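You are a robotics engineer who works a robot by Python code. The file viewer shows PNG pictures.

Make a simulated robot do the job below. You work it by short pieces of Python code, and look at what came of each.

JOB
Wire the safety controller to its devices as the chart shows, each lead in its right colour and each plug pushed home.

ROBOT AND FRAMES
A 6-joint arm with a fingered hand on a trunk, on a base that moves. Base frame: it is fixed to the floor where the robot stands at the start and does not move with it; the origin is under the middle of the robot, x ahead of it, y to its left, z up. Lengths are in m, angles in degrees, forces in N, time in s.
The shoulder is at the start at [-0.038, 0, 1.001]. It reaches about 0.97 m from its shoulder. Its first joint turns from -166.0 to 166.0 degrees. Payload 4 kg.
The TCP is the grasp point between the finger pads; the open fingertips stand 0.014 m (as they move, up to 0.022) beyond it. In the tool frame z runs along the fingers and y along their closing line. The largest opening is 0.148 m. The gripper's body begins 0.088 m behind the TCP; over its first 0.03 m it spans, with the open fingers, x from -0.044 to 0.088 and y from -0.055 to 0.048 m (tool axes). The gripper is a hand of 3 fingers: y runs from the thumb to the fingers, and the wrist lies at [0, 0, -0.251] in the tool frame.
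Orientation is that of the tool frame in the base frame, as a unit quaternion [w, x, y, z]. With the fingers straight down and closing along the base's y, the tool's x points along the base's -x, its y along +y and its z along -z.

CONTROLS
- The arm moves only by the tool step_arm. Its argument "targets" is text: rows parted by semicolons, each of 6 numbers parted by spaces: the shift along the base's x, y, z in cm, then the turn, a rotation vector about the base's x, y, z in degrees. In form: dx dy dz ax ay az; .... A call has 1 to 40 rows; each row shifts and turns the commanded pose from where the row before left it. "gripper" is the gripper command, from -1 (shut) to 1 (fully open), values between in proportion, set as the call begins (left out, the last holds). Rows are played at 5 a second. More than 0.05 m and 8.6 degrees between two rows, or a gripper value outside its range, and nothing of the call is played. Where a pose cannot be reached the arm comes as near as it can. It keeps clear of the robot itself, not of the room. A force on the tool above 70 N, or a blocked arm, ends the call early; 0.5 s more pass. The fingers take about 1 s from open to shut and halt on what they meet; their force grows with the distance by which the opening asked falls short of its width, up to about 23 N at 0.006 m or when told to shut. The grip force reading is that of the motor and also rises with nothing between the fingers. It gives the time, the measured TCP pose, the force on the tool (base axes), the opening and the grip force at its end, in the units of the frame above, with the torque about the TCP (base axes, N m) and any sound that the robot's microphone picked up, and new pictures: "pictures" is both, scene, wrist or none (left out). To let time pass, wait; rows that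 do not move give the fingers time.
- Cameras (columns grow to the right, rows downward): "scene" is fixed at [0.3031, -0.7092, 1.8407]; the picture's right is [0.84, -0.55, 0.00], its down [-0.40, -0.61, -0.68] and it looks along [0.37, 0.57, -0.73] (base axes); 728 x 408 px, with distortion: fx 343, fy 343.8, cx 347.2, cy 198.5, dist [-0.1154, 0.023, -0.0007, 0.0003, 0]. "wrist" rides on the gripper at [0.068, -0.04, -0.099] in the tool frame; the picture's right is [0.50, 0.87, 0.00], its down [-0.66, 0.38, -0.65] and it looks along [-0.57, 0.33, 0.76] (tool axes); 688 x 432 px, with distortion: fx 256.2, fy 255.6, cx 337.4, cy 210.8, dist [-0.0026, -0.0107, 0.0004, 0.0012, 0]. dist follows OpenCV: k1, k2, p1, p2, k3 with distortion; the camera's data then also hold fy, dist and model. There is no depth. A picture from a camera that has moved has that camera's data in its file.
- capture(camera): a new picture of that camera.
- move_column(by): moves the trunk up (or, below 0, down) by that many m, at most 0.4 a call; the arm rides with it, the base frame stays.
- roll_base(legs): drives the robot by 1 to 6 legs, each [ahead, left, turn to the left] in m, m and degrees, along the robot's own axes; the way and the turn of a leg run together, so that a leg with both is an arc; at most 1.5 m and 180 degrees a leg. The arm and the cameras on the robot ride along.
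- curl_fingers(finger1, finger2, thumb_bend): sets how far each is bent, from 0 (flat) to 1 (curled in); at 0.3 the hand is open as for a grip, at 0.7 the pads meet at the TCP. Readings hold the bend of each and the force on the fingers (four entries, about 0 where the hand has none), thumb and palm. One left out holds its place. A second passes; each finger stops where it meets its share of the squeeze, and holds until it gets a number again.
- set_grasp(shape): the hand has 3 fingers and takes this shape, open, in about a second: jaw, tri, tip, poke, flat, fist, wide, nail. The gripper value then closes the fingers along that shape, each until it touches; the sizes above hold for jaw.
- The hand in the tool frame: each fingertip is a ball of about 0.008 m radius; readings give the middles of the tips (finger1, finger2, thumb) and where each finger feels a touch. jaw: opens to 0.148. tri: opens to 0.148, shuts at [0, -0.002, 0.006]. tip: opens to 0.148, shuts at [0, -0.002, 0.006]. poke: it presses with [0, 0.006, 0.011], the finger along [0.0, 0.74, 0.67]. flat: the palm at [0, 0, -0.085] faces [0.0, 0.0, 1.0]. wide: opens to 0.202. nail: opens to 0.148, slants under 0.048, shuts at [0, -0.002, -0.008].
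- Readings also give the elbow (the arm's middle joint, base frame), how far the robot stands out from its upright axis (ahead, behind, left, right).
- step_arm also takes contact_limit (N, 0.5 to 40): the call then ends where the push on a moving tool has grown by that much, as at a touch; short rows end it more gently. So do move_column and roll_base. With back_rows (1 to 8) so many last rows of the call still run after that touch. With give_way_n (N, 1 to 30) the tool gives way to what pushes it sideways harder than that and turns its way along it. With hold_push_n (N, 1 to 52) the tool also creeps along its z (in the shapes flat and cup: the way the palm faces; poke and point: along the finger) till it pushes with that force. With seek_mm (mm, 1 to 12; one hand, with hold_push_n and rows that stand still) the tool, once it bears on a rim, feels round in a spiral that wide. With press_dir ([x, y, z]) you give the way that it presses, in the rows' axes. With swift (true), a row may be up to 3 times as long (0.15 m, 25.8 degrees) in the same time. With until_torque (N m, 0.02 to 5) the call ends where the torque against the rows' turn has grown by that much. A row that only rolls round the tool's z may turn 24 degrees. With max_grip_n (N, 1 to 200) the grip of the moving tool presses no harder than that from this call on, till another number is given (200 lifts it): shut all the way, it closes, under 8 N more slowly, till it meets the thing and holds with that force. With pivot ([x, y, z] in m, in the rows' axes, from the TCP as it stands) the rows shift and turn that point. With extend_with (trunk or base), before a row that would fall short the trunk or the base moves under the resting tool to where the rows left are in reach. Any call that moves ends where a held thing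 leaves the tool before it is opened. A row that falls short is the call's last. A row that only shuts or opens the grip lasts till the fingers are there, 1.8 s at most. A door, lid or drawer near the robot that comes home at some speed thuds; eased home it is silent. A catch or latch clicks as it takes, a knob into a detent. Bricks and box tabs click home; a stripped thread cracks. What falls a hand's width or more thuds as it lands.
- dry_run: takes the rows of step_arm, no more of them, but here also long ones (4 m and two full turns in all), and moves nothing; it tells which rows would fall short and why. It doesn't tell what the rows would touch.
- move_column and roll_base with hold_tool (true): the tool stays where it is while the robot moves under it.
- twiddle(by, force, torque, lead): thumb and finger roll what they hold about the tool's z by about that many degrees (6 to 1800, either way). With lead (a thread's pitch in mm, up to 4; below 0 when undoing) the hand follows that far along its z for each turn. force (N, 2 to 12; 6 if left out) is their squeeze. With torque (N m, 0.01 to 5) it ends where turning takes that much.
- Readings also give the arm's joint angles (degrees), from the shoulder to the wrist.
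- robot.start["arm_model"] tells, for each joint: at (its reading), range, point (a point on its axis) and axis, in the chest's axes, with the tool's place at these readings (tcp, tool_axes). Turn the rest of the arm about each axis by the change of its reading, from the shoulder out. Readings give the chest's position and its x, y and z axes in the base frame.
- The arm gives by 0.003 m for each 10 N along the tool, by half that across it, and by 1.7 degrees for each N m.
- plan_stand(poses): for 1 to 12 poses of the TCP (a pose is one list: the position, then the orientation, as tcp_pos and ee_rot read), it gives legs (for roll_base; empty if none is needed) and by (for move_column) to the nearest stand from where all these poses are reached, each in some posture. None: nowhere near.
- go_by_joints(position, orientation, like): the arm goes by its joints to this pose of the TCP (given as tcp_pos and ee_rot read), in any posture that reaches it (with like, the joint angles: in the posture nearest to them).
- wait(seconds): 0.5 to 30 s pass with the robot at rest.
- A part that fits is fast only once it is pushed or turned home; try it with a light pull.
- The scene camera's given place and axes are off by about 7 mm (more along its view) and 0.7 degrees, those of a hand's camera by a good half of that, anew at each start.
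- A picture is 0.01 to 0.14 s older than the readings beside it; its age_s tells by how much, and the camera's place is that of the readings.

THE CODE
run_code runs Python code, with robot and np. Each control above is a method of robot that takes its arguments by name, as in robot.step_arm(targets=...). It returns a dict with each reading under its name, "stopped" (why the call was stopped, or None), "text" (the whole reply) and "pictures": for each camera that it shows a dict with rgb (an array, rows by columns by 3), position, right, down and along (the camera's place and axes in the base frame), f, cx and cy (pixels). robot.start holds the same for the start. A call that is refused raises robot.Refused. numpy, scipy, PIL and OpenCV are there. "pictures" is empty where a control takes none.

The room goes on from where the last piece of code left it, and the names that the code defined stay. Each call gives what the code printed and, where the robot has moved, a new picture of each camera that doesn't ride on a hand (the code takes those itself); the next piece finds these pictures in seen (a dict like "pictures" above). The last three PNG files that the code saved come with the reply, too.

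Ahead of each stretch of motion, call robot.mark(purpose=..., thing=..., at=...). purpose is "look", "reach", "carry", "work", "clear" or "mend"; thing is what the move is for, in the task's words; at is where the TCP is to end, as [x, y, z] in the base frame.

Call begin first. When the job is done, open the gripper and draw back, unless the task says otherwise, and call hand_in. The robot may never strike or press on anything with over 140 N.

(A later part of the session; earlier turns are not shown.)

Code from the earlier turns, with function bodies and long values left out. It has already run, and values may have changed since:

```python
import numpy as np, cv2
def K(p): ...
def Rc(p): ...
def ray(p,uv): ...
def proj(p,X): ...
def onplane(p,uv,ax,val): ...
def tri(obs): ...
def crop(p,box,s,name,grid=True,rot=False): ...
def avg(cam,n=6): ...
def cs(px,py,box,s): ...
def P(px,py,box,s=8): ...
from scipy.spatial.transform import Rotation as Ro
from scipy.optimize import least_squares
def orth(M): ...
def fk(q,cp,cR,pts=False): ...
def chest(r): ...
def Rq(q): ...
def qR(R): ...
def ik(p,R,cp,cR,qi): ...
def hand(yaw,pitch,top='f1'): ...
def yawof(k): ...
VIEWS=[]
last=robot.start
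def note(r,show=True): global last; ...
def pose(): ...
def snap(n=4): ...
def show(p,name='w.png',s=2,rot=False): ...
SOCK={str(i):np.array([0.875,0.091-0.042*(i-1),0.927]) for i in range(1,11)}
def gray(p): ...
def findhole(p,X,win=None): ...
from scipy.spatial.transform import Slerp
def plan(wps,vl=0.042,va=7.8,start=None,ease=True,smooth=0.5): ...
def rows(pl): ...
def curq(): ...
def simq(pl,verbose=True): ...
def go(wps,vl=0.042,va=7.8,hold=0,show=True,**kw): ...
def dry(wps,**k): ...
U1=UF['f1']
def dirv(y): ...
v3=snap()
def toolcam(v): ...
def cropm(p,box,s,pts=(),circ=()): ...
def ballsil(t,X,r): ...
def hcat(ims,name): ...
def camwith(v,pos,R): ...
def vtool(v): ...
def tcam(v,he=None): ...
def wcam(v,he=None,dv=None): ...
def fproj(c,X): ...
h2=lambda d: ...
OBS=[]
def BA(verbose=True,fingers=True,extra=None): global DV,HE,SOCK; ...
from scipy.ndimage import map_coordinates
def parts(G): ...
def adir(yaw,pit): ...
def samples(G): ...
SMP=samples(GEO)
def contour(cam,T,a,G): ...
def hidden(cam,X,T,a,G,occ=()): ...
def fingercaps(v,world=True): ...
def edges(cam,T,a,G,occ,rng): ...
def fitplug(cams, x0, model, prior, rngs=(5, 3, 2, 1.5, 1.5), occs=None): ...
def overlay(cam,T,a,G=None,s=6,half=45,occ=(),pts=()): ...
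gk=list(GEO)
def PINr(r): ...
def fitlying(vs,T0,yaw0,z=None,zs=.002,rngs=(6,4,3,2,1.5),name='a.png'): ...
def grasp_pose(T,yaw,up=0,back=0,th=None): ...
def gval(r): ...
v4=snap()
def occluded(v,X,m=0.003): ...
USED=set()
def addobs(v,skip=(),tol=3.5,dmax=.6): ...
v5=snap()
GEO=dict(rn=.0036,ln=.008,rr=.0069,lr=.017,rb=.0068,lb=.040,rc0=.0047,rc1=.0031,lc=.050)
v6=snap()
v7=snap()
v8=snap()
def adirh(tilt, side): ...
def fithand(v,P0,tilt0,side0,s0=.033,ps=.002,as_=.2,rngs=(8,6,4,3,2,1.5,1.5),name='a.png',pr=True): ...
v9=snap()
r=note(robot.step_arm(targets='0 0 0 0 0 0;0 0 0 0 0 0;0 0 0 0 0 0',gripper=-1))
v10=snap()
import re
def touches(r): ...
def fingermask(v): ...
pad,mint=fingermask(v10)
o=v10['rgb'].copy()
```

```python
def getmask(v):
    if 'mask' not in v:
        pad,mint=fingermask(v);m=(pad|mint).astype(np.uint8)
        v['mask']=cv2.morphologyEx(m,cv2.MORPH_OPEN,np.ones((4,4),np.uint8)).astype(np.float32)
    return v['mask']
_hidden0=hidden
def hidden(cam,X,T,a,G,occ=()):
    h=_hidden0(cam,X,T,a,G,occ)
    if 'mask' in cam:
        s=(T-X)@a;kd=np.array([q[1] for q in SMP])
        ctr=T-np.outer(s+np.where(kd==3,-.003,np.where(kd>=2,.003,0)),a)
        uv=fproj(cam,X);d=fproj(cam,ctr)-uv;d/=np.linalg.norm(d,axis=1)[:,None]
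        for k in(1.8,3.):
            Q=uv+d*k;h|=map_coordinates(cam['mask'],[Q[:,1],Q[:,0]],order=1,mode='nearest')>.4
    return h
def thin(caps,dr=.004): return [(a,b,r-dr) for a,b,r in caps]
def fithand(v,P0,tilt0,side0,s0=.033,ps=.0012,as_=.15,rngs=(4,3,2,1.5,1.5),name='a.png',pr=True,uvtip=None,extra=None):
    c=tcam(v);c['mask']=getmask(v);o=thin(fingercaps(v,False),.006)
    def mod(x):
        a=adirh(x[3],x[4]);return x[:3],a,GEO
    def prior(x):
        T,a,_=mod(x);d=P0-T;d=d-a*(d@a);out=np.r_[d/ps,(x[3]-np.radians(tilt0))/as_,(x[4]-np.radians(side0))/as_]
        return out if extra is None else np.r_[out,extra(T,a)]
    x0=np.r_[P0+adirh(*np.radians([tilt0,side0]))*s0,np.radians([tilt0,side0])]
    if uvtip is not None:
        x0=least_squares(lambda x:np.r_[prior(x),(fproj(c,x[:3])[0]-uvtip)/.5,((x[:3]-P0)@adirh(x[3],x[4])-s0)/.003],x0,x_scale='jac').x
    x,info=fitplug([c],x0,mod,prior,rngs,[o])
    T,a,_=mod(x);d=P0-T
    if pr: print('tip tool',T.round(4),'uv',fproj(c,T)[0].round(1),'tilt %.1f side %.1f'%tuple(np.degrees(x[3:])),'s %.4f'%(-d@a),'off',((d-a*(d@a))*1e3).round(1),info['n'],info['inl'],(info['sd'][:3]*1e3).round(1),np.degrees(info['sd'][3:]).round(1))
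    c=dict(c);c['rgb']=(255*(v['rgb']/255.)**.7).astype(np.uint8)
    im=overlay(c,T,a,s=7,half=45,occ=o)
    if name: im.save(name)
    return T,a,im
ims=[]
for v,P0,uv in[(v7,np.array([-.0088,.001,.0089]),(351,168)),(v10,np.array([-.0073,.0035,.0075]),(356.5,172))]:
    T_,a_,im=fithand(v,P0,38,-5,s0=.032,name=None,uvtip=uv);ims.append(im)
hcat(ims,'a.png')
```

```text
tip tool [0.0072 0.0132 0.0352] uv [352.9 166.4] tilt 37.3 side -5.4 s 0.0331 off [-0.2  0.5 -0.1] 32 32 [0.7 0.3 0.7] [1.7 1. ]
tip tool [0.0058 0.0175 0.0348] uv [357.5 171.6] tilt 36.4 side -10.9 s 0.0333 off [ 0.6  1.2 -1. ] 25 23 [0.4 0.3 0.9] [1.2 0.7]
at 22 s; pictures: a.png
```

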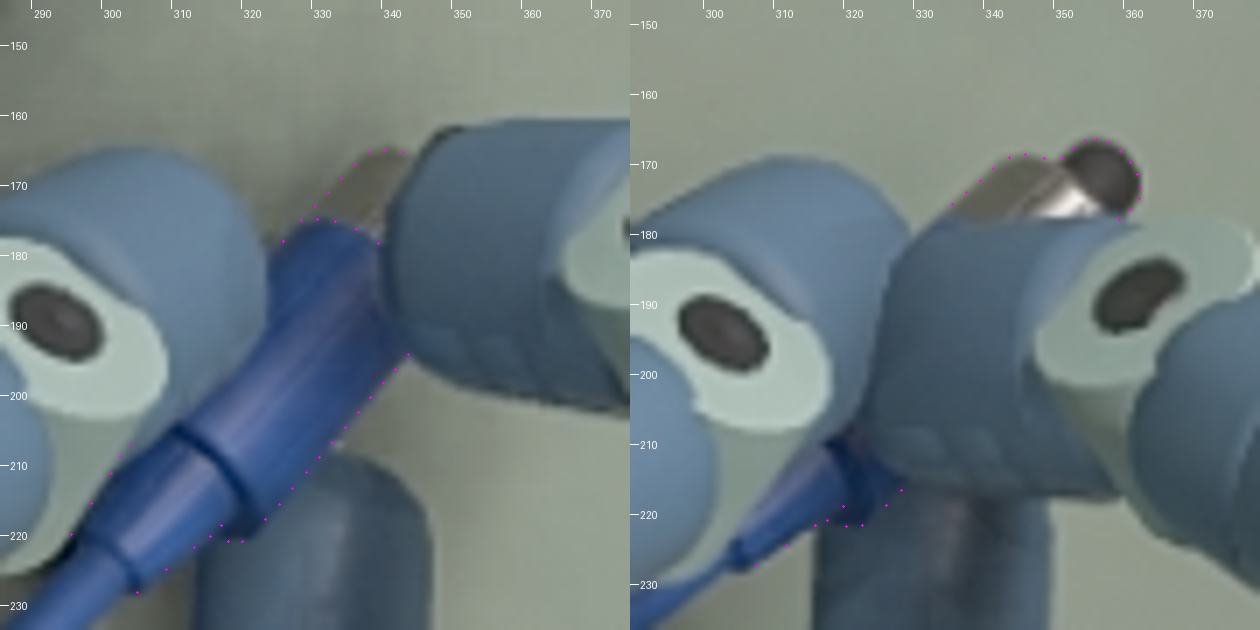

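```python
def normal():
    L=np.array([SOCK[str(i)] for i in range(1,11)]);k=np.polyfit(L[:,1],L[:,0],1)[0]
    n=np.array([1,-k,0]);return n/np.linalg.norm(n)
def Rins(a,roll=0):
    n=normal();up=U1-a*(U1@a);up/=np.linalg.norm(up)
    R=np.c_[n,np.cross([0,0,1.],n),[0,0,1.]]@np.c_[a,np.cross(up,a),up].T
    return Ro.from_rotvec(n*np.radians(roll)).as_matrix()@R
def inspose(k,T,a,gap,roll=0):
    R=Rins(a,roll);return SOCK[k]-normal()*gap-R@T,R
TT,aa=T_,a_
p,R=inspose('10',TT,aa,.025)
p0,R0=pose()
Rm=Slerp([0,1],Ro.from_matrix([R0,R]))(.75).as_matrix()
wp=[(p0+(p-p0)*.72+[0,0,.02],Rm),(p,R)]
dry(wp)
robot.mark(purpose='carry',thing='blue lead, first plug, to controller port 10',at=list(p))
r=go(wp,hold=1)
v11=snap();show(v11,'b.png')
T2,a2,im=fithand(v11,np.array([-.0073,.0035,.0075]),37,-8,uvtip=(357.5,171.6))
```

```text
n 10 q end [ 13.  14.  91.  74.  26. -17.] min [ 13.   8.  91.  55.  26. -67.] max [ 35.  14. 100.  75.  88. -17.] maxstep [4. 3. 3. 4. 9. 7.] err 0.000
every row is in reach
fingertips at the last pose, as now bent (base frame): [[0.842, -0.274, 0.925], [0.842, -0.288, 0.91], [0.841, -0.266, 0.916]]
stop: None | t 24.0 tcp [0.8369, -0.2708, 0.9228] F [-1.0, -0.3, -1.2] T [-0.01, 0.0, 0.02] bend [0.73, 0.64, 0.7] ff [0.0, 22.3, 0.0, 0.0, 31.6, 0.0] q [13.0, 14.1, 0.0, 91.2, 73.0, 26.0, -16.1]
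    ['touch: [-, [-0.0128, 0.0081, 0.0082], [-0.0017, -0.0026, 0.0078]]', "joints allow a turn about the tool's z of: [190.0, -150.0]"]
    err mm [1.5 0.5 1.1] deg [-0.13  0.1   0.05]
tip tool [0.006  0.015  0.0333] uv [354.4 171. ] tilt 33.1 side -8.0 s 0.0312 off [-0.8  0.6  0.1] 28 20 [0.7 0.6 1.4] [1.1 0.7]
at 24 s; pictures: scene, b.png, a.png
```

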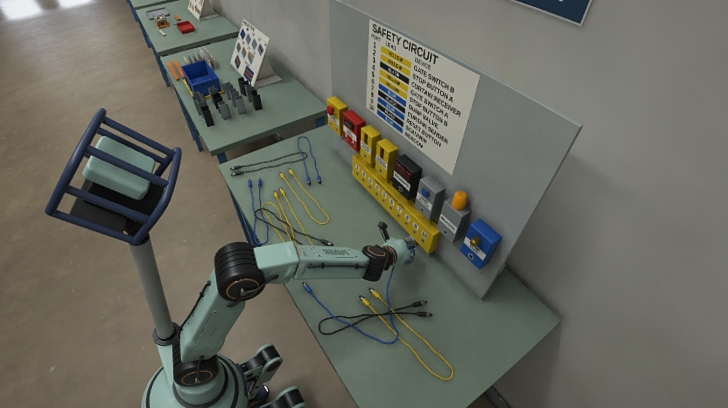

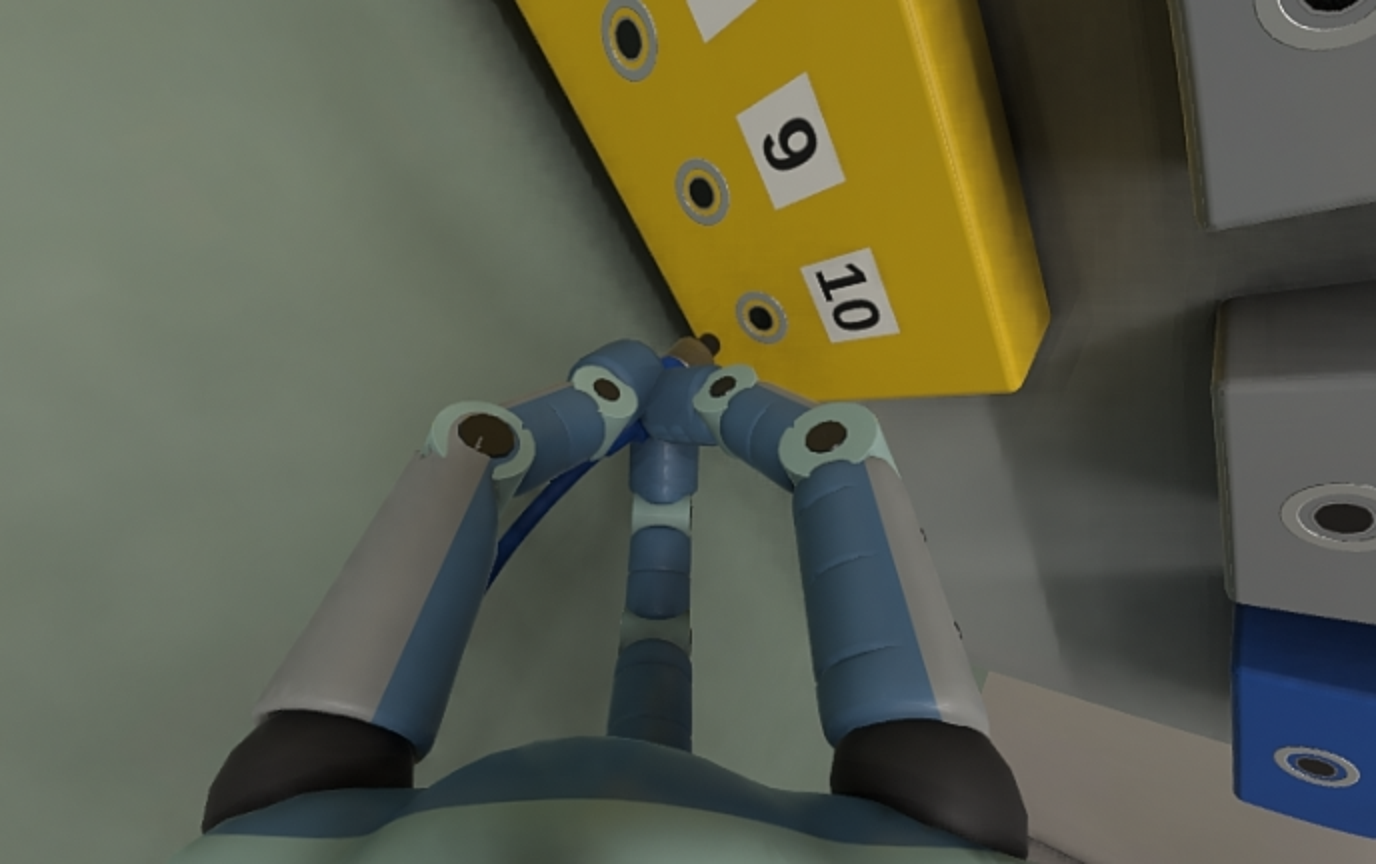

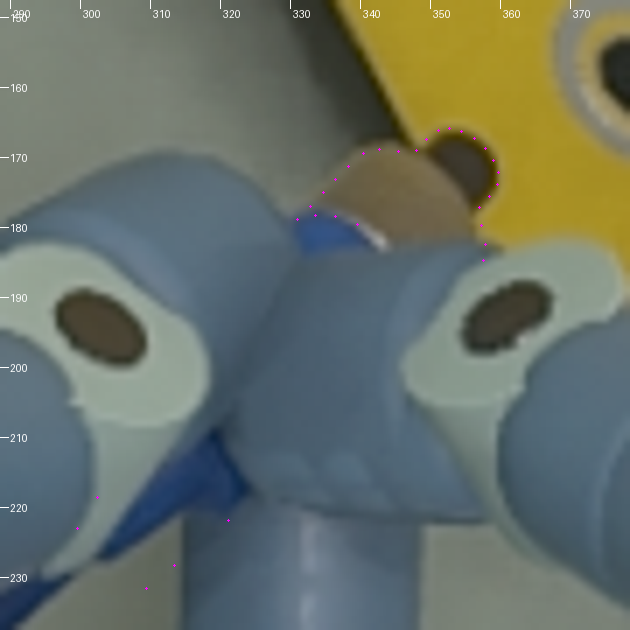

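```python
c=wcam(v11)
print({k:fproj(c,SOCK[k])[0].round(1) for k in['8','9','10','beacon','valve']})
hcat([cropm(v11,(330,130,410,210),8,fproj(c,SOCK['10'])),cropm(v11,(310,55,390,135),8,fproj(c,SOCK['9']))],'a.png')
def findhole(p,X,win=None):
    # dark disc: fit in the plane of the face
    c=p;n=normal();ey=np.cross([0,0,1.],n);ez=np.array([0,0,1.])
    g=gray(p);d=np.linalg.norm(X-c['position']);px=d/c['f']
    h=.011+(win or 3)*px;st=.00025;ax=np.arange(-h,h,st);Y,Z=np.meshgrid(ax,ax)
    uv=fproj(c,X+Y.reshape(-1,1)*ey+Z.reshape(-1,1)*ez)
    I=map_coordinates(g,[uv[:,1],uv[:,0]],order=1,mode='nearest').reshape(Y.shape)
    k=np.arange(-.0075,.00751,st);kr=np.hypot(*np.meshgrid(k,k))
    ker=(kr<.0035)/(kr<.0035).sum()-((kr>.005)&(kr<.0075))/((kr>.005)&(kr<.0075)).sum()
    sc=cv2.filter2D(I,-1,ker);sc[np.hypot(Y,Z)>h-.0075]=1e9
    iy,ix=np.unravel_index(sc.argmin(),sc.shape);cy_,cz=Y[iy,ix],Z[iy,ix];con=-sc[iy,ix]
    for _ in range(4):
        rr=np.hypot(Y-cy_,Z-cz);lo=np.median(I[rr<.002]);hi=np.percentile(I[(rr>.005)&(rr<.0068)],35)
        wt=np.clip((lo+.7*(hi-lo)-I)/max(.5*(hi-lo),1e-3),0,1)*(rr<.0052+px*.5)
        if wt.sum()<=0: return None
        cy_,cz=(wt*Y).sum()/wt.sum(),(wt*Z).sum()/wt.sum()
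    findhole.r=np.sqrt(wt.sum()/np.pi)*st
    return fproj(c,X+cy_*ey+cz*ez)[0],con
for k in['8','9','10','beacon','valve']:
    f=findhole(c,SOCK[k],8);print(k,f,findhole.r)
```

```text
{'8': array([309. ,   9.3]), '9': array([346.7,  88.7]), '10': array([377.1, 153.2]), 'beacon': array([674.5, 252.5]), 'valve': array([659. , 379.6])}
8 (array([313.71371672,  19.32437599]), np.float64(106.28656270760558)) 0.004456692257817718
9 (array([350.19909399,  96.21159743]), np.float64(107.18446613451809)) 0.004408242907721188
10 (array([379.79559878, 158.84944387]), np.float64(104.47250254472104)) 0.00436547063418742
beacon (array([671.44829135, 258.85548767]), np.float64(73.00882345561757)) 0.004338921933734505
valve (array([657.63507754, 383.18894577]), np.float64(64.2492252299858)) 0.004148601163631248
at 24 s; pictures: a.png
```

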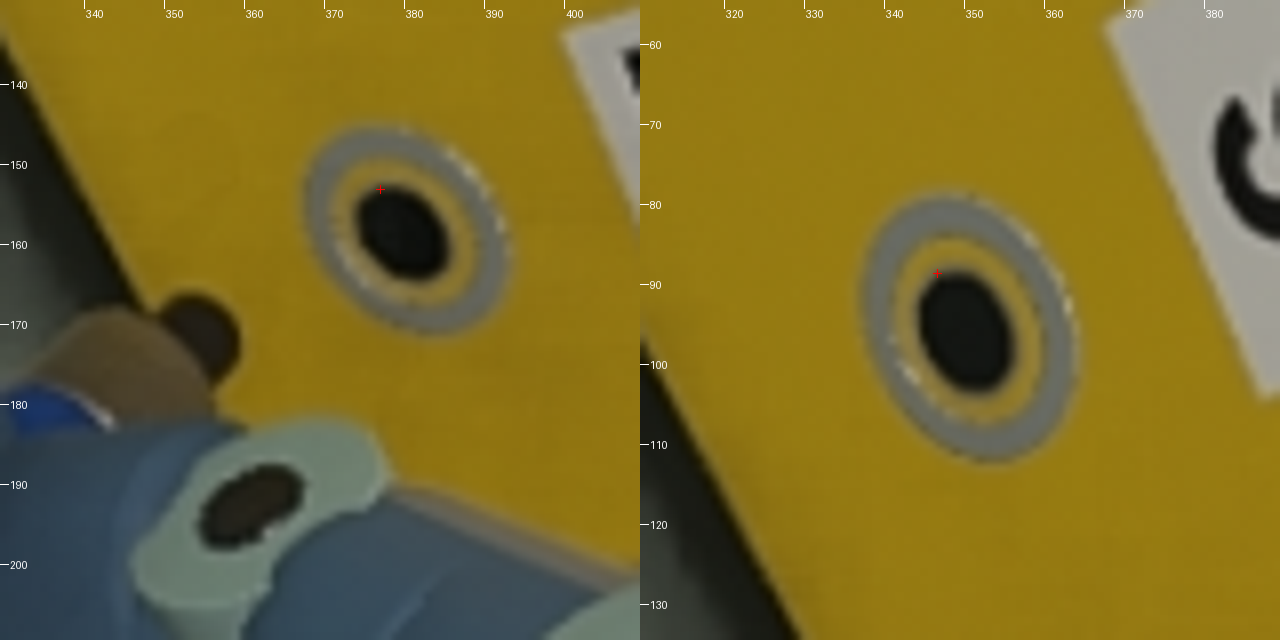

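```python
def addobs(v,skip=(),tol=4,dmax=.6,win=4,pr=True):
    i=[j for j,x in enumerate(VIEWS) if x is v][0];c=wcam(v);got={}
    OBS[:]=[o for o in OBS if o[0]!=i]
    for k,X in SOCK.items():
        if k in USED or k in skip or np.linalg.norm(X-c['position'])>dmax: continue
        if (X-c['position'])@c['along']<.04: continue
        u=fproj(c,X)[0]
        if not(14<u[0]<676 and 8<u[1]<(360 if 90<u[0]<530 else 418)) or occluded(v,X): continue
        f=findhole(c,X,win=win)
        if f is None or f[1]<14 or np.linalg.norm(f[0]-u)>tol or not .0036<findhole.r<.0052: continue
        OBS.append((i,k,f[0]));got[k]=(f[0]-u).round(1).tolist()
    if pr: print('obs',got)
for v in(v3,v4,v5,v6,v8): addobs(v,tol=6,pr=False)
addobs(v11,tol=13,win=10)
s=BA()
c=wcam(v11,dv=DV[max(DV)]);print({k:(fproj(c,SOCK[k])[0]-u).round(2) for i,k,u in OBS if i==max(DV)})
print(touches(last))
T2,a2,im=fithand(v11,np.array([-.0073,.003,.008]),37,-8,uvtip=(354.4,171),rngs=(2,1.5,1.5))
crop(dict(rgb=(255*(v11['rgb']/255.)**.55).astype(np.uint8)),(280,150,380,250),10,'b.png')
```

```text
obs {'8': [4.7, 10.1], '9': [3.5, 7.5], '10': [2.7, 5.7], 'beacon': [-3.1, 6.3], 'valve': [-1.4, 3.6]}
cost 17.8 n 284 HE mm [ 4.79 -1.86 -6.56] deg [-0.44  0.51 -0.5 ] sd [0.42 0.73 1.44] [0.09 0.08 0.16]
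base [[-0.0002, -0.0011, 0.0006], [0.0, 0.0, -0.0]]
dv mm [[0.1, -0.3, 0.3], [0.4, -0.3, 0.1], [-0.1, -0.1, -0.1], [-0.1, 0.4, 0.2]]
{'1': [0.9023, 0.1173, 0.916], '2': [0.9015, 0.0733, 0.916], '3': [0.9008, 0.0293, 0.9159], '4': [0.9001, -0.0147, 0.9159], '5': [0.8994, -0.0586, 0.9159], '6': [0.8986, -0.1026, 0.9159], '7': [0.8979, -0.1466, 0.9159], '8': [0.8972, -0.1905, 0.9158], '9': [0.8965, -0.2343, 0.9159], '10': [0.8957, -0.2781, 0.9159], 'stopA': [0.9054, 0.3168, 1.0398], 'stopB': [0.9047, 0.2695, 1.0398], 'gateA': [0.9038, 0.1978, 1.0399], 'gateB': [0.9029, 0.1503, 1.0398], 'sender': [0.9009, 0.0686, 1.0399], 'receiver': [0.8994, -0.0261, 1.0399], 'scanner': [0.8984, -0.1357, 1.0399], 'reset': [0.8961, -0.2458, 1.0397], 'beacon': [0.8943, -0.3499, 1.0397], 'valve': [0.8924, -0.4544, 1.0398]} sd10 [1.29 0.77 1.28]
{'8': array([-0.07, -0.12]), '9': array([0.01, 0.04]), '10': array([0.01, 0.03]), 'beacon': array([0.01, 0.  ]), 'valve': array([ 0.  , -0.01])}
[None, [-0.0128, 0.0081, 0.0082], [-0.0017, -0.0026, 0.0078]]
tip tool [0.0071 0.0153 0.0334] uv [354.8 170.9] tilt 35.2 side -7.4 s 0.0317 off [-0.7  0.2  0.3] 28 22 [0.7 0.5 1.3] [1.1 0.7]
at 24 s; pictures: a.png, b.png
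```

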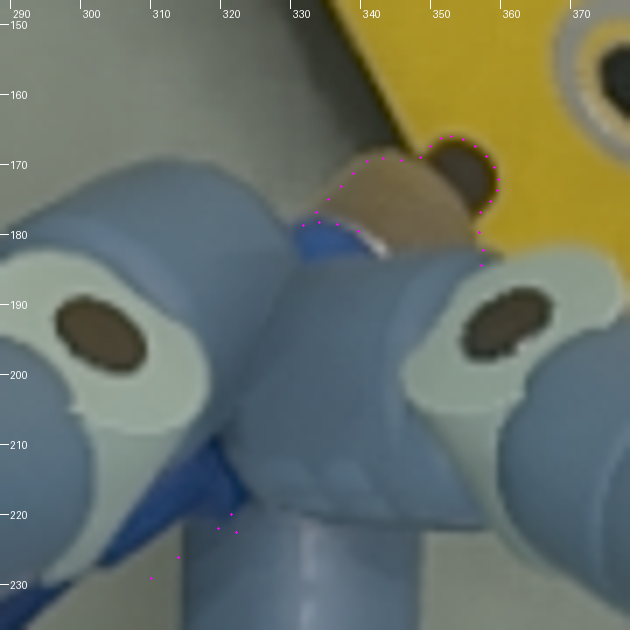

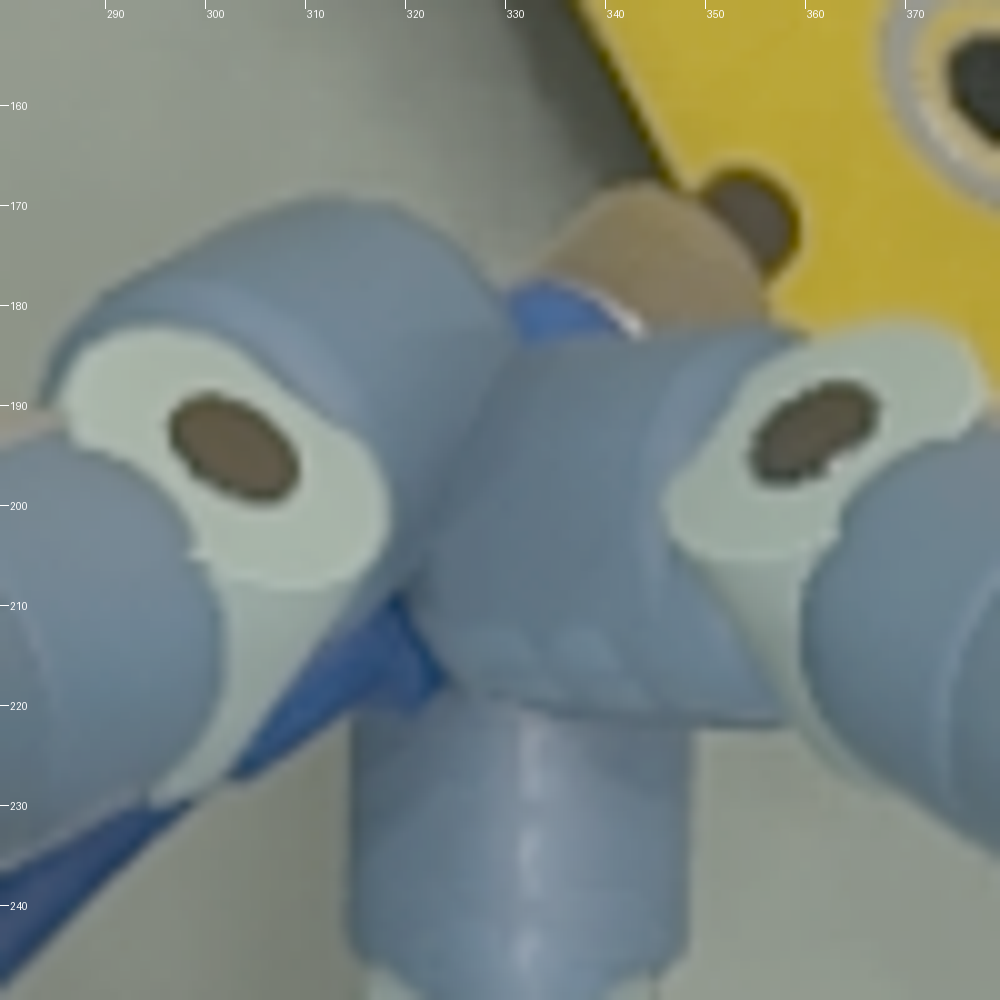

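```python
def vi(v): return [j for j,x in enumerate(VIEWS) if x is v][0]
ZP=0.8572
vs=[v6,v5,v4,v3];cams=[wcam(v,dv=DV[vi(v)]) for v in vs];occ=[fingercaps(v) for v in vs]
T0=onplane(cams[1],cs(560,150,(190,80),6),2,ZP);res_=[]
for c,o in zip(cams,occ):
    g0=np.array([GEO[k] for k in gk])*1.04
    mod=lambda x:(np.r_[x[:2],ZP],adir(x[2],x[3]),dict(zip(gk,x[4:])))
    xx=np.r_[T0[:2],np.radians(77),0,g0]
    xx[:2]=fitplug([c],xx[:2],lambda y:mod(np.r_[y,xx[2:]]),lambda y:np.zeros(1),(10,8,5,3),[o])[0]
    x,info=fitplug([c],xx,mod,lambda x:np.r_[(x[4:]-g0)/.002,x[3]/.001],(3,2,2,1.5,1.5),[o])
    print(x[:2].round(4),np.degrees(x[2:4]).round(1),(x[4:]*1e3).round(2),info['n'],info['inl']);res_.append(x)
hcat([overlay(cams[0],*mod(res_[0]),s=7,half=48,occ=occ[0]),overlay(cams[2],*mod(res_[2]),s=7,half=48,occ=occ[2])],'a.png')
# B1b in v6, fully visible
c=cams[0];xx=np.r_[0.5655,-0.243,np.radians(80),0,g0];xx[:2]=onplane(c,(340.5,162),2,ZP)[:2]
x,info=fitplug([c],xx,mod,lambda x:np.r_[(x[4:]-g0)/.002,x[3]/.001],(3,2,2,1.5,1.5),[thin(occ[0])])
print(x[:2].round(4),np.degrees(x[2:4]).round(1),(x[4:]*1e3).round(2),info['n'],info['inl'])
overlay(c,*mod(x),s=12,half=45,occ=thin(occ[0])).save('b.png')
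```

```text
[ 0.5236 -0.2403] [76.9 -0. ] [ 3.79  8.04  7.17 17.51  7.19 41.43  4.9   3.09 52.  ] 65 64
[ 0.5246 -0.2404] [77. -0.] [ 3.82  8.07  7.21 17.51  7.19 41.57  4.88  3.03 52.  ] 70 70
[ 0.5242 -0.2407] [77. -0.] [ 3.8   8.16  7.22 17.57  7.2  41.58  4.94  3.03 52.  ] 75 75
[ 0.5254 -0.24  ] [76.6 -0. ] [ 3.7   8.3   7.27 17.69  7.11 41.63  4.78  2.78 52.  ] 75 74
[ 0.565  -0.2422] [81.1 -0. ] [ 3.75  7.94  7.17 17.21  7.22 41.16  5.12  2.83 52.01] 73 73
at 24 s; pictures: a.png, b.png
```

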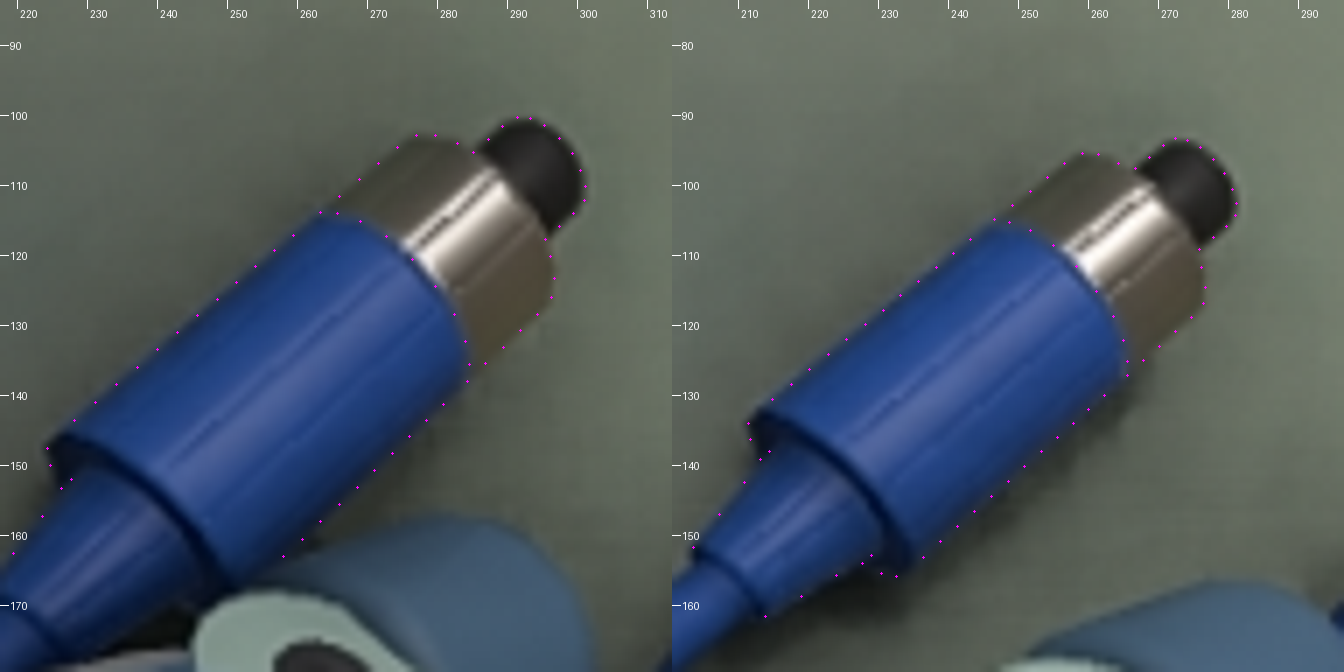

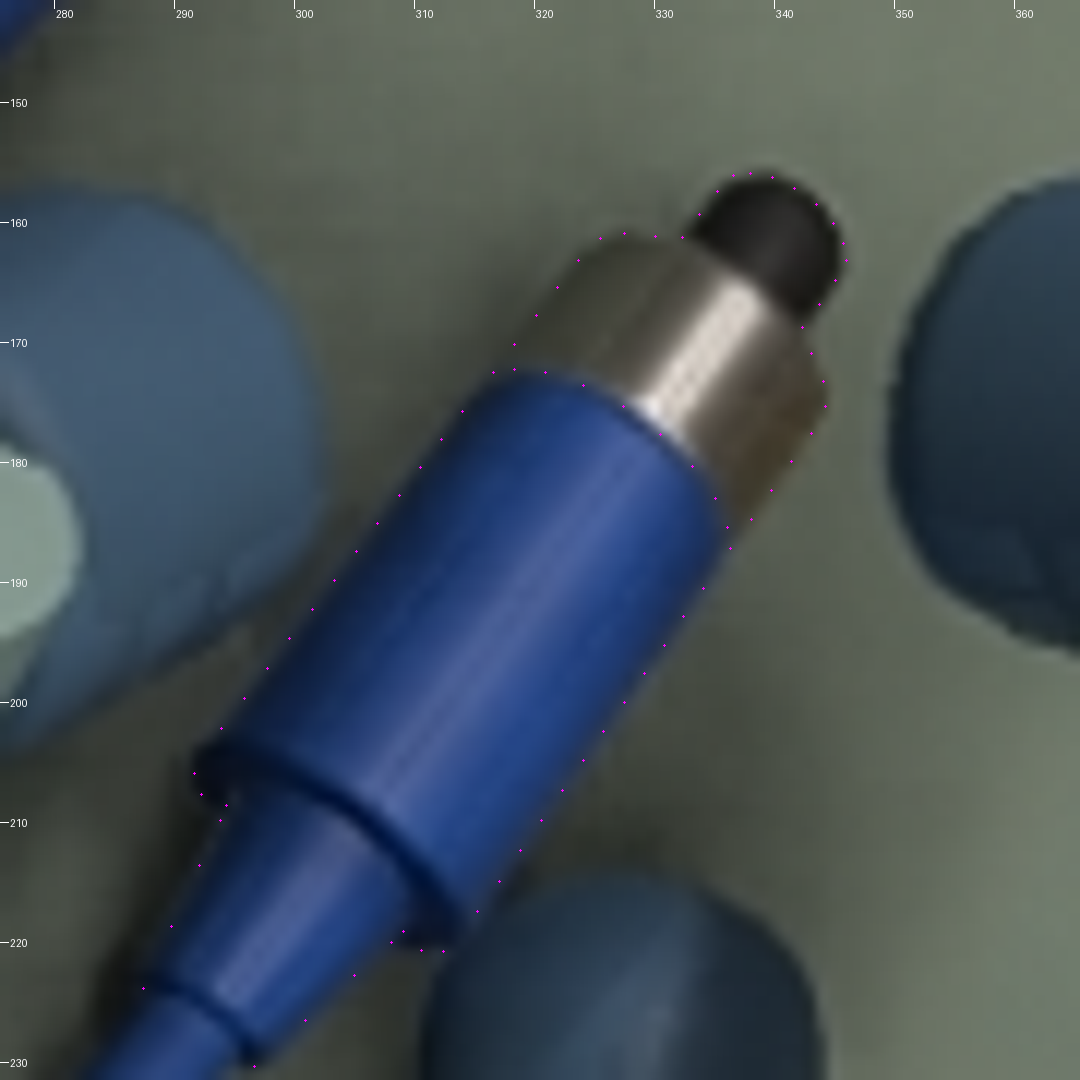

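```python
GEO=dict(rn=.00375,ln=.008,rr=.0072,lr=.0174,rb=.00715,lb=.0414,rc0=.005,rc1=.003,lc=.051);SP=.034
ims=[]
for v,P0,uv in[(v7,np.array([-.0088,.001,.0089]),(352.9,166.4)),(v10,np.array([-.0073,.0035,.0075]),(357.5,171.6)),(v11,np.array([-.0073,.003,.008]),(354.8,170.9))]:
    T_,a_,im=fithand(v,P0,38,-7,s0=.034,name=None,uvtip=uv,ps=.002,rngs=(2.5,2,1.5,1.5));ims.append(im)
hcat(ims[1:],'a.png')
pp,RR=vtool(v7);c=wcam(v7);print('v7 plug world',pp+RR@fithand(v7,np.array([-.0088,.001,.0089]),38,-7,s0=.034,name=None,uvtip=(352.9,166.4),ps=.002,rngs=(2.5,2,1.5,1.5))[0])
def socktool(v,ks,k):
    # socket k in the tool frame, from this picture: shift the socket map to fit the holes seen
    c=wcam(v);ob=[(kk,findhole(c,SOCK[kk],4)) for kk in ks];ob=[(kk,f[0]) for kk,f in ob if f is not None]
    f=lambda d:np.r_[np.concatenate([(fproj(c,SOCK[kk]+d)[0]-u)/(.15 if kk==k else .3) for kk,u in ob]),d/.001]
    s=least_squares(f,np.zeros(3),x_scale=1e-3);pp,RR=vtool(v)
    return s.x,RR.T@(SOCK[k]+s.x-pp),np.abs(s.fun).max()
print(socktool(v11,['8','9','10','beacon','valve'],'10'))
```

```text
tip tool [0.0076 0.0135 0.036 ] uv [352.5 166.8] tilt 37.1 side -5.7 s 0.0340 off [-0.4  0.7 -0.1] 32 30 [0.7 0.3 0.7] [1.9 1.1]
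tip tool [0.0065 0.0178 0.0356] uv [357.3 171.4] tilt 34.4 side -10.0 s 0.0344 off [-0.2  0.4 -0.1] 24 23 [0.6 0.5 1.2] [1.5 1. ]
tip tool [0.0075 0.0148 0.0324] uv [354.4 170.9] tilt 34.0 side -7.8 s 0.0307 off [-2.1  0.3  0.9] 28 22 [1.2 1.  2.5] [1.4 0.8]
tip tool [0.0076 0.0135 0.036 ] uv [352.5 166.8] tilt 37.1 side -5.7 s 0.0340 off [-0.4  0.7 -0.1] 32 30 [0.7 0.3 0.7] [1.9 1.1]
v7 plug world [ 0.57391021 -0.24187176  0.85791342]
(array([ 7.86090646e-05, -4.05030835e-04, -2.04013711e-04]), array([0.01548949, 0.03093622, 0.04948248]), np.float64(0.4050308347417068))
at 24 s; pictures: a.png
```

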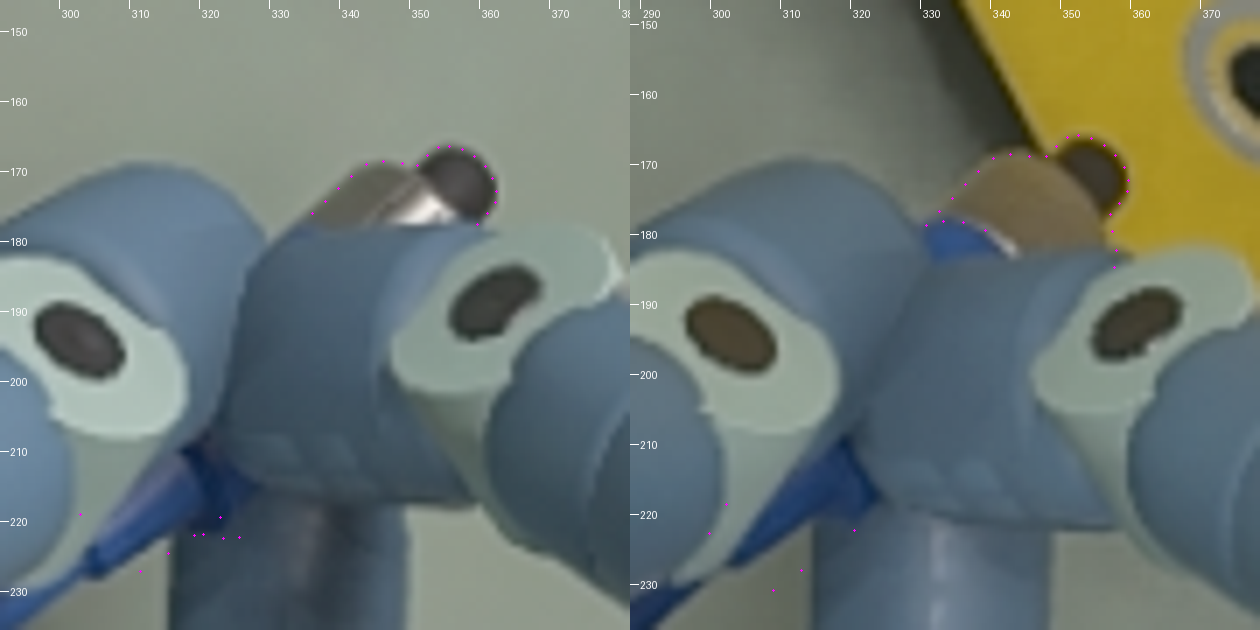

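```python
def plugcol(rgb,col):
    a=rgb.astype(float);r,g,b=a[...,0],a[...,1],a[...,2]
    if col=='blue': return (b>1.45*r+3)&((g-r)/np.maximum(b-r,1)<.46)
    if col=='yellow': return (r>1.35*b+3)&(g>1.15*b)
    return (b<1.22*r+4)&(g<1.13*r+3)&(a.max(-1)<95)
SPI=np.array([q[0] for q in SMP]);SKD=np.array([q[1] for q in SMP])
def hidden(cam,X,T,a,G,occ=()):
    h=_hidden0(cam,X,T,a,G,occ)
    if 'mask' in cam:
        s=(T-X)@a
        ctr=T-np.outer(s+np.where(SKD==3,-.003,np.where(SKD>=2,.003,0)),a)
        uv=fproj(cam,X);d=fproj(cam,ctr)-uv;d/=np.linalg.norm(d,axis=1)[:,None]
        Q=uv+d*2.;hf=map_coordinates(cam['mask'],[Q[:,1],Q[:,0]],order=1,mode='nearest')>.4
        ok=np.zeros(len(X),bool)
        for k in(1.2,2.2):
            Q=uv+d*k;ok|=map_coordinates(cam['pmask'],[Q[:,1],Q[:,0]],order=1,mode='nearest')>.6
        h|=np.where(SPI>=2,~ok,hf)
    return h
COL='blue'
def fithand(v,P0,tilt0,side0,s0=.034,ps=.0015,as_=.15,rngs=(2.5,2,1.5,1.5),name='a.png',pr=True,uvtip=None,extra=None,multi=True):
    c=tcam(v);c['mask']=getmask(v);c['pmask']=plugcol(v['rgb'],COL).astype(np.float32);o=thin(fingercaps(v,False),.0075)
    def mod(x): return x[:3],adirh(x[3],x[4]),GEO
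    def prior(x):
        T,a,_=mod(x);d=P0-T;d=d-a*(d@a);out=np.r_[d/ps,(x[3]-np.radians(tilt0))/as_,(x[4]-np.radians(side0))/as_]
        return out if extra is None else np.r_[out,extra(T,a)]
    best=None
    for dt,ds in ([(0,0),(4,0),(-4,0),(0,4),(0,-4)] if multi else [(0,0)]):
        an=np.radians([tilt0+dt,side0+ds]);x0=np.r_[P0+adirh(*an)*s0,an]
        if uvtip is not None:
            x0=least_squares(lambda x:np.r_[prior(x),(x[3:]-an)/.01,(fproj(c,x[:3])[0]-uvtip)/.2,((x[:3]-P0)@adirh(x[3],x[4])-s0)/.002],x0,x_scale='jac').x
        x,info=fitplug([c],x0,mod,prior,rngs,[o])
        q,n,w=edges(c,*mod(x),o,1.5);e=((fproj(c,contour(c,*mod(x))[0])-q)*n).sum(1)
        sc=(np.minimum(w*2,1)*np.exp(-.5*(e/.5)**2)).sum()-.25*(prior(x)**2).sum()
        if best is None or sc>best[0]: best=(sc,x,info)
    sc,x,info=best
    T,a,_=mod(x);d=P0-T
    if pr: print('tip tool',T.round(4),'uv',fproj(c,T)[0].round(1),'tilt %.1f side %.1f'%tuple(np.degrees(x[3:])),'s %.4f'%(-d@a),'off',((d-a*(d@a))*1e3).round(1),'sc %.1f'%sc,info['n'],info['inl'],(info['sd'][:3]*1e3).round(1),np.degrees(info['sd'][3:]).round(1))
    c=dict(c);c['rgb']=(255*(v['rgb']/255.)**.7).astype(np.uint8)
    im=overlay(c,T,a,s=7,half=45,occ=o)
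    if name: im.save(name)
    return T,a,im
ims=[]
for v,P0,uv in[(v10,np.array([-.0073,.0035,.0075]),(357.5,171.6)),(v11,np.array([-.0073,.003,.008]),(354.6,170.9))]:
    T_,a_,im=fithand(v,P0,37,-8,name=None,uvtip=uv);ims.append(im)
hcat(ims,'a.png')
```

```text
tip tool [0.0068 0.0178 0.0351] uv [357.5 171.5] tilt 38.3 side -10.0 s 0.0341 off [ 1.   1.2 -1.3] sc 24.3 29 28 [0.5 0.4 1.1] [1.4 0.9]
tip tool [0.007  0.0156 0.0335] uv [355.  171.1] tilt 38.9 side -9.3 s 0.0318 off [ 0.2  1.7 -1.1] sc 23.7 30 28 [0.5 0.4 1.1] [0.8 0.5]
at 24 s; pictures: a.png
```

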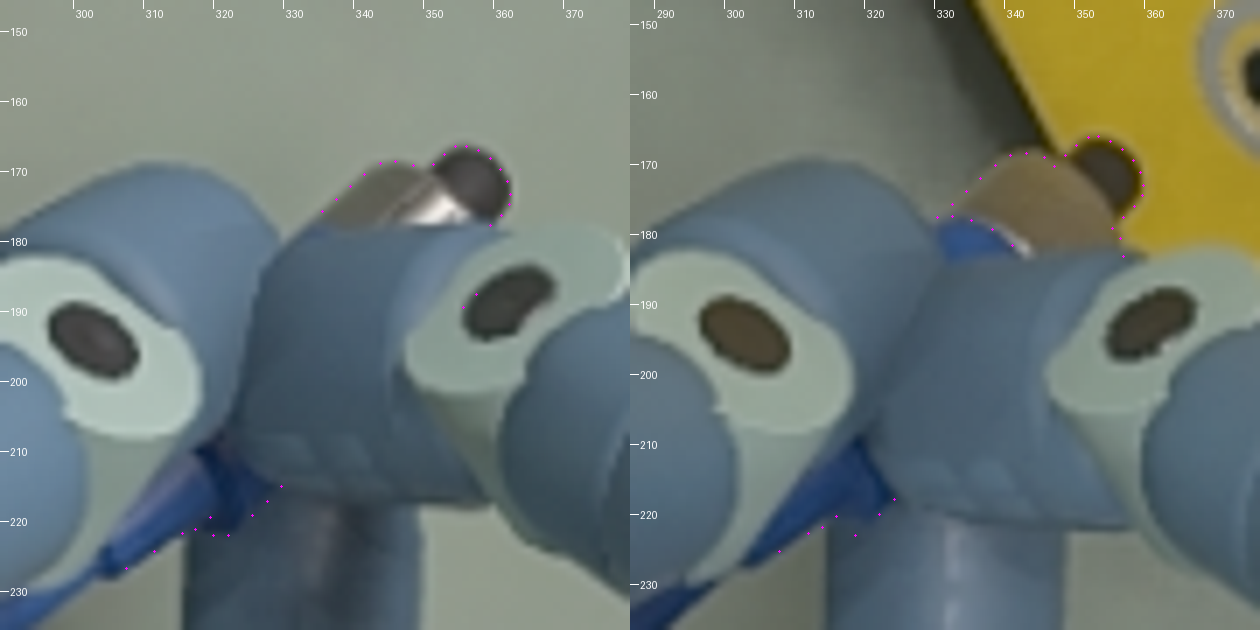

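```python
def go(wps,vl=0.042,va=7.8,hold=0,show=True,start=None,ease=True,**kw):
    pl=plan(wps,vl,va,start=start,ease=ease);L=rows(pl)+['0 0 0 0 0 0']*hold
    r=note(robot.step_arm(targets='; '.join(L),**kw),show)
    p,R=pose()
    if show: print('    err mm',((p-np.array(wps[-1][0]))*1000).round(1),'deg',np.degrees(Ro.from_matrix(R@wps[-1][1].T).as_rotvec()).round(2))
    return r
def visible(v,k=None):
    c=wcam(v);out=[]
    for kk,X in SOCK.items():
        if kk in USED or np.linalg.norm(X-c['position'])>.3 or (X-c['position'])@c['along']<.04: continue
        u=fproj(c,X)[0]
        if not(16<u[0]<672 and 14<u[1]<(360 if 90<u[0]<530 else 414)) or occluded(v,X,0.0): continue
        f=findhole(c,X,5)
        if f is None or f[1]<14 or not .0038<findhole.r<.0049: continue
        out.append((kk,f[0]))
    return out
def localpose(v,k=None,skip=(),pr=True):
    # tool pose in the frame of the socket map, refined by the holes seen
    ob=[o for o in visible(v) if o[0] not in skip];pp,RR=vtool(v)
    if not ob: print('no holes');return pp,RR
    def f(x):
        c=wcam(v,dv=x);return np.r_[np.concatenate([(fproj(c,SOCK[kk])[0]-u)/(.15 if kk==k else .4) for kk,u in ob]),x[:3]/.001,x[3:]/.0015]
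    s=least_squares(f,np.zeros(6),x_scale=1e-3,loss='soft_l1',f_scale=2);x=s.x
    if pr: print('holes',[o[0] for o in ob],'shift',(x[:3]*1e3).round(1),np.degrees(x[3:]).round(2),'maxres %.1f'%np.abs(s.fun).max())
    return pp+x[:3],Ro.from_rotvec(x[3:]).as_matrix()@RR
def report(st,k,T,a):
    n=normal();ey=np.cross([0,0,1.],n);d=st[0]+st[1]@T-SOCK[k];aw=st[1]@a
    print('nose rel. hole: in %.1f left %.1f up %.1f mm; axis left %.1f up %.1f deg'%(d@n*1e3,d@ey*1e3,d[2]*1e3,np.degrees(aw@ey),np.degrees(aw[2])))
    return np.array([d@n,d@ey,d[2]])
TT,aa=T_,a_
st=localpose(v11,'10');report(st,'10',TT,aa)
robot.mark(purpose='work',thing='blue plug into controller port 10',at=list(inspose('10',TT,aa,-.008)[0]))
r=go([inspose('10',TT,aa,.004)],vl=.01,start=st,hold=1)
v12=snap();st=localpose(v12,'10')
T2,a2,im=fithand(v12,np.array([-.0073,.003,.008]),38,-9,uvtip=(355,171),name=None)
report(st,'10',T2,a2)
hcat([im,crop(v12,(330,140,390,200),10,'t.jpg')],'a.png')
```

```text
holes ['8', '9', '10', 'valve'] shift [-0.1  0.4  0.2] [0.01 0.   0.01] maxres 0.4
nose rel. hole: in -23.1 left 5.0 up -1.9 mm; axis left 1.5 up 2.7 deg
stop: None | t 25.5 tcp [0.857, -0.2779, 0.9253] F [0.8, -0.3, -0.5] T [0.0, 0.0, 0.01] bend [0.79, 0.74, 0.93] ff [0.1, 0.0, 0.0, 0.0, 0.0, 0.0] q [12.0, 16.8, 0.0, 84.2, 57.0, 26.1, 1.2]
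    ["joints allow a turn about the tool's z of: [170.0, -170.0]"]
    err mm [ 1.1 -3.4 -1.3] deg [-0.22  0.05 -0.25]
holes ['5', '8', '9', '10', 'beacon', 'valve'] shift [-0.2  0.3  1.8] [0.06 0.   0.04] maxres 1.8
tip tool [0.002  0.018  0.0402] uv [353.4 172.8] tilt 25.7 side -13.2 s 0.0367 off [-0. -0.  0.] sc 4.3 7 5 [2.2 1.6 4.1] [4.3 3. ]
nose rel. hole: in -0.2 left -4.0 up -7.0 mm; axis left -2.7 up -13.3 deg
at 26 s; pictures: scene, a.png
```

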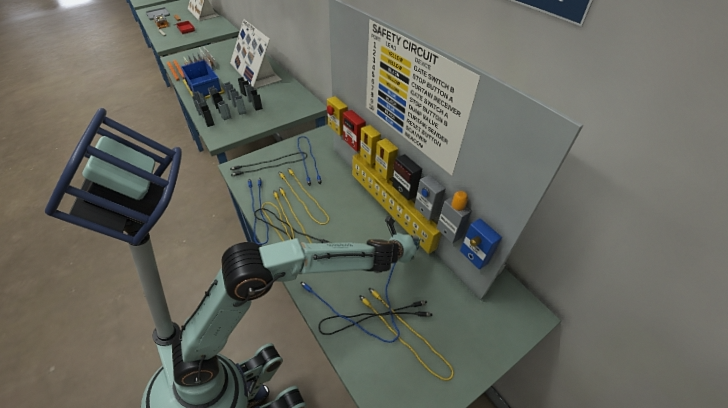

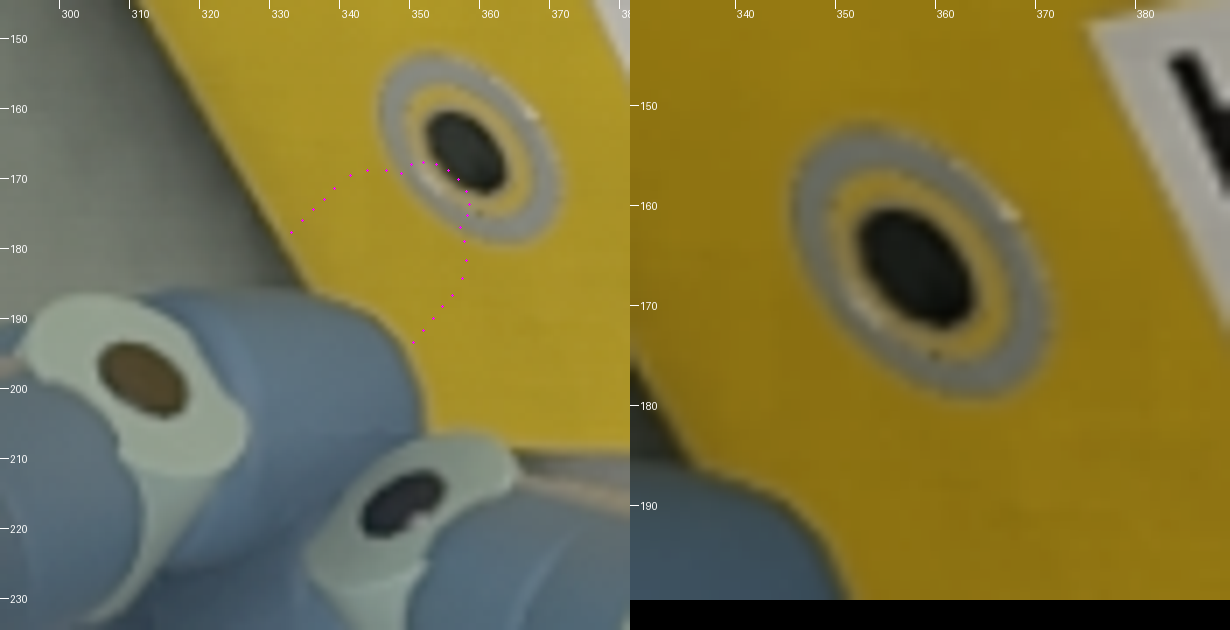

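```python
print(last['text'])
show(v12,'b.png')
S1=avg('scene');crop(S1,(290,210,470,390),6,'a.png')
```

```text
time: 25.5
tcp_pos: [0.857, -0.2779, 0.9253]
ee_rot: [0.029, 0.856, 0.267, 0.442]
ft_force: [0.8, -0.3, -0.5]
torque: [0.0, 0.0, 0.01]
opening: 0.0001
grip_force: 22.8
shape: jaw
bend: [0.79, 0.74, 0.93]
finger forces: [0.1, 0.0, 0.0, 0.0, 0.0, 0.0]
fingertips: [[-0.0146, 0.0065, -0.0075], [-0.0084, -0.0116, -0.0003], [-0.0002, 0.0083, 0.0002]]
joint angles: [12.0, 16.8, 0.0, 84.2, 57.0, 26.1, 1.2]
elbow: [0.3408, -0.2501, 1.1873]
joints allow a turn about the tool's z of: [170.0, -170.0]
trunk travel left (down, up): [-0.04, 0.277]
robot x, y, heading: [0.138, -0.2227, -0.1]
stands out: [0.734, 0.313, 0.357, 0.26]
chest position: [0.0906, -0.2206, 0.8913]
chest axes: [[0.971, 0.0, -0.2392], [0.0, 1.0, 0.0], [0.2392, 0.0, 0.971]]
at 29 s; pictures: b.png, a.png
```

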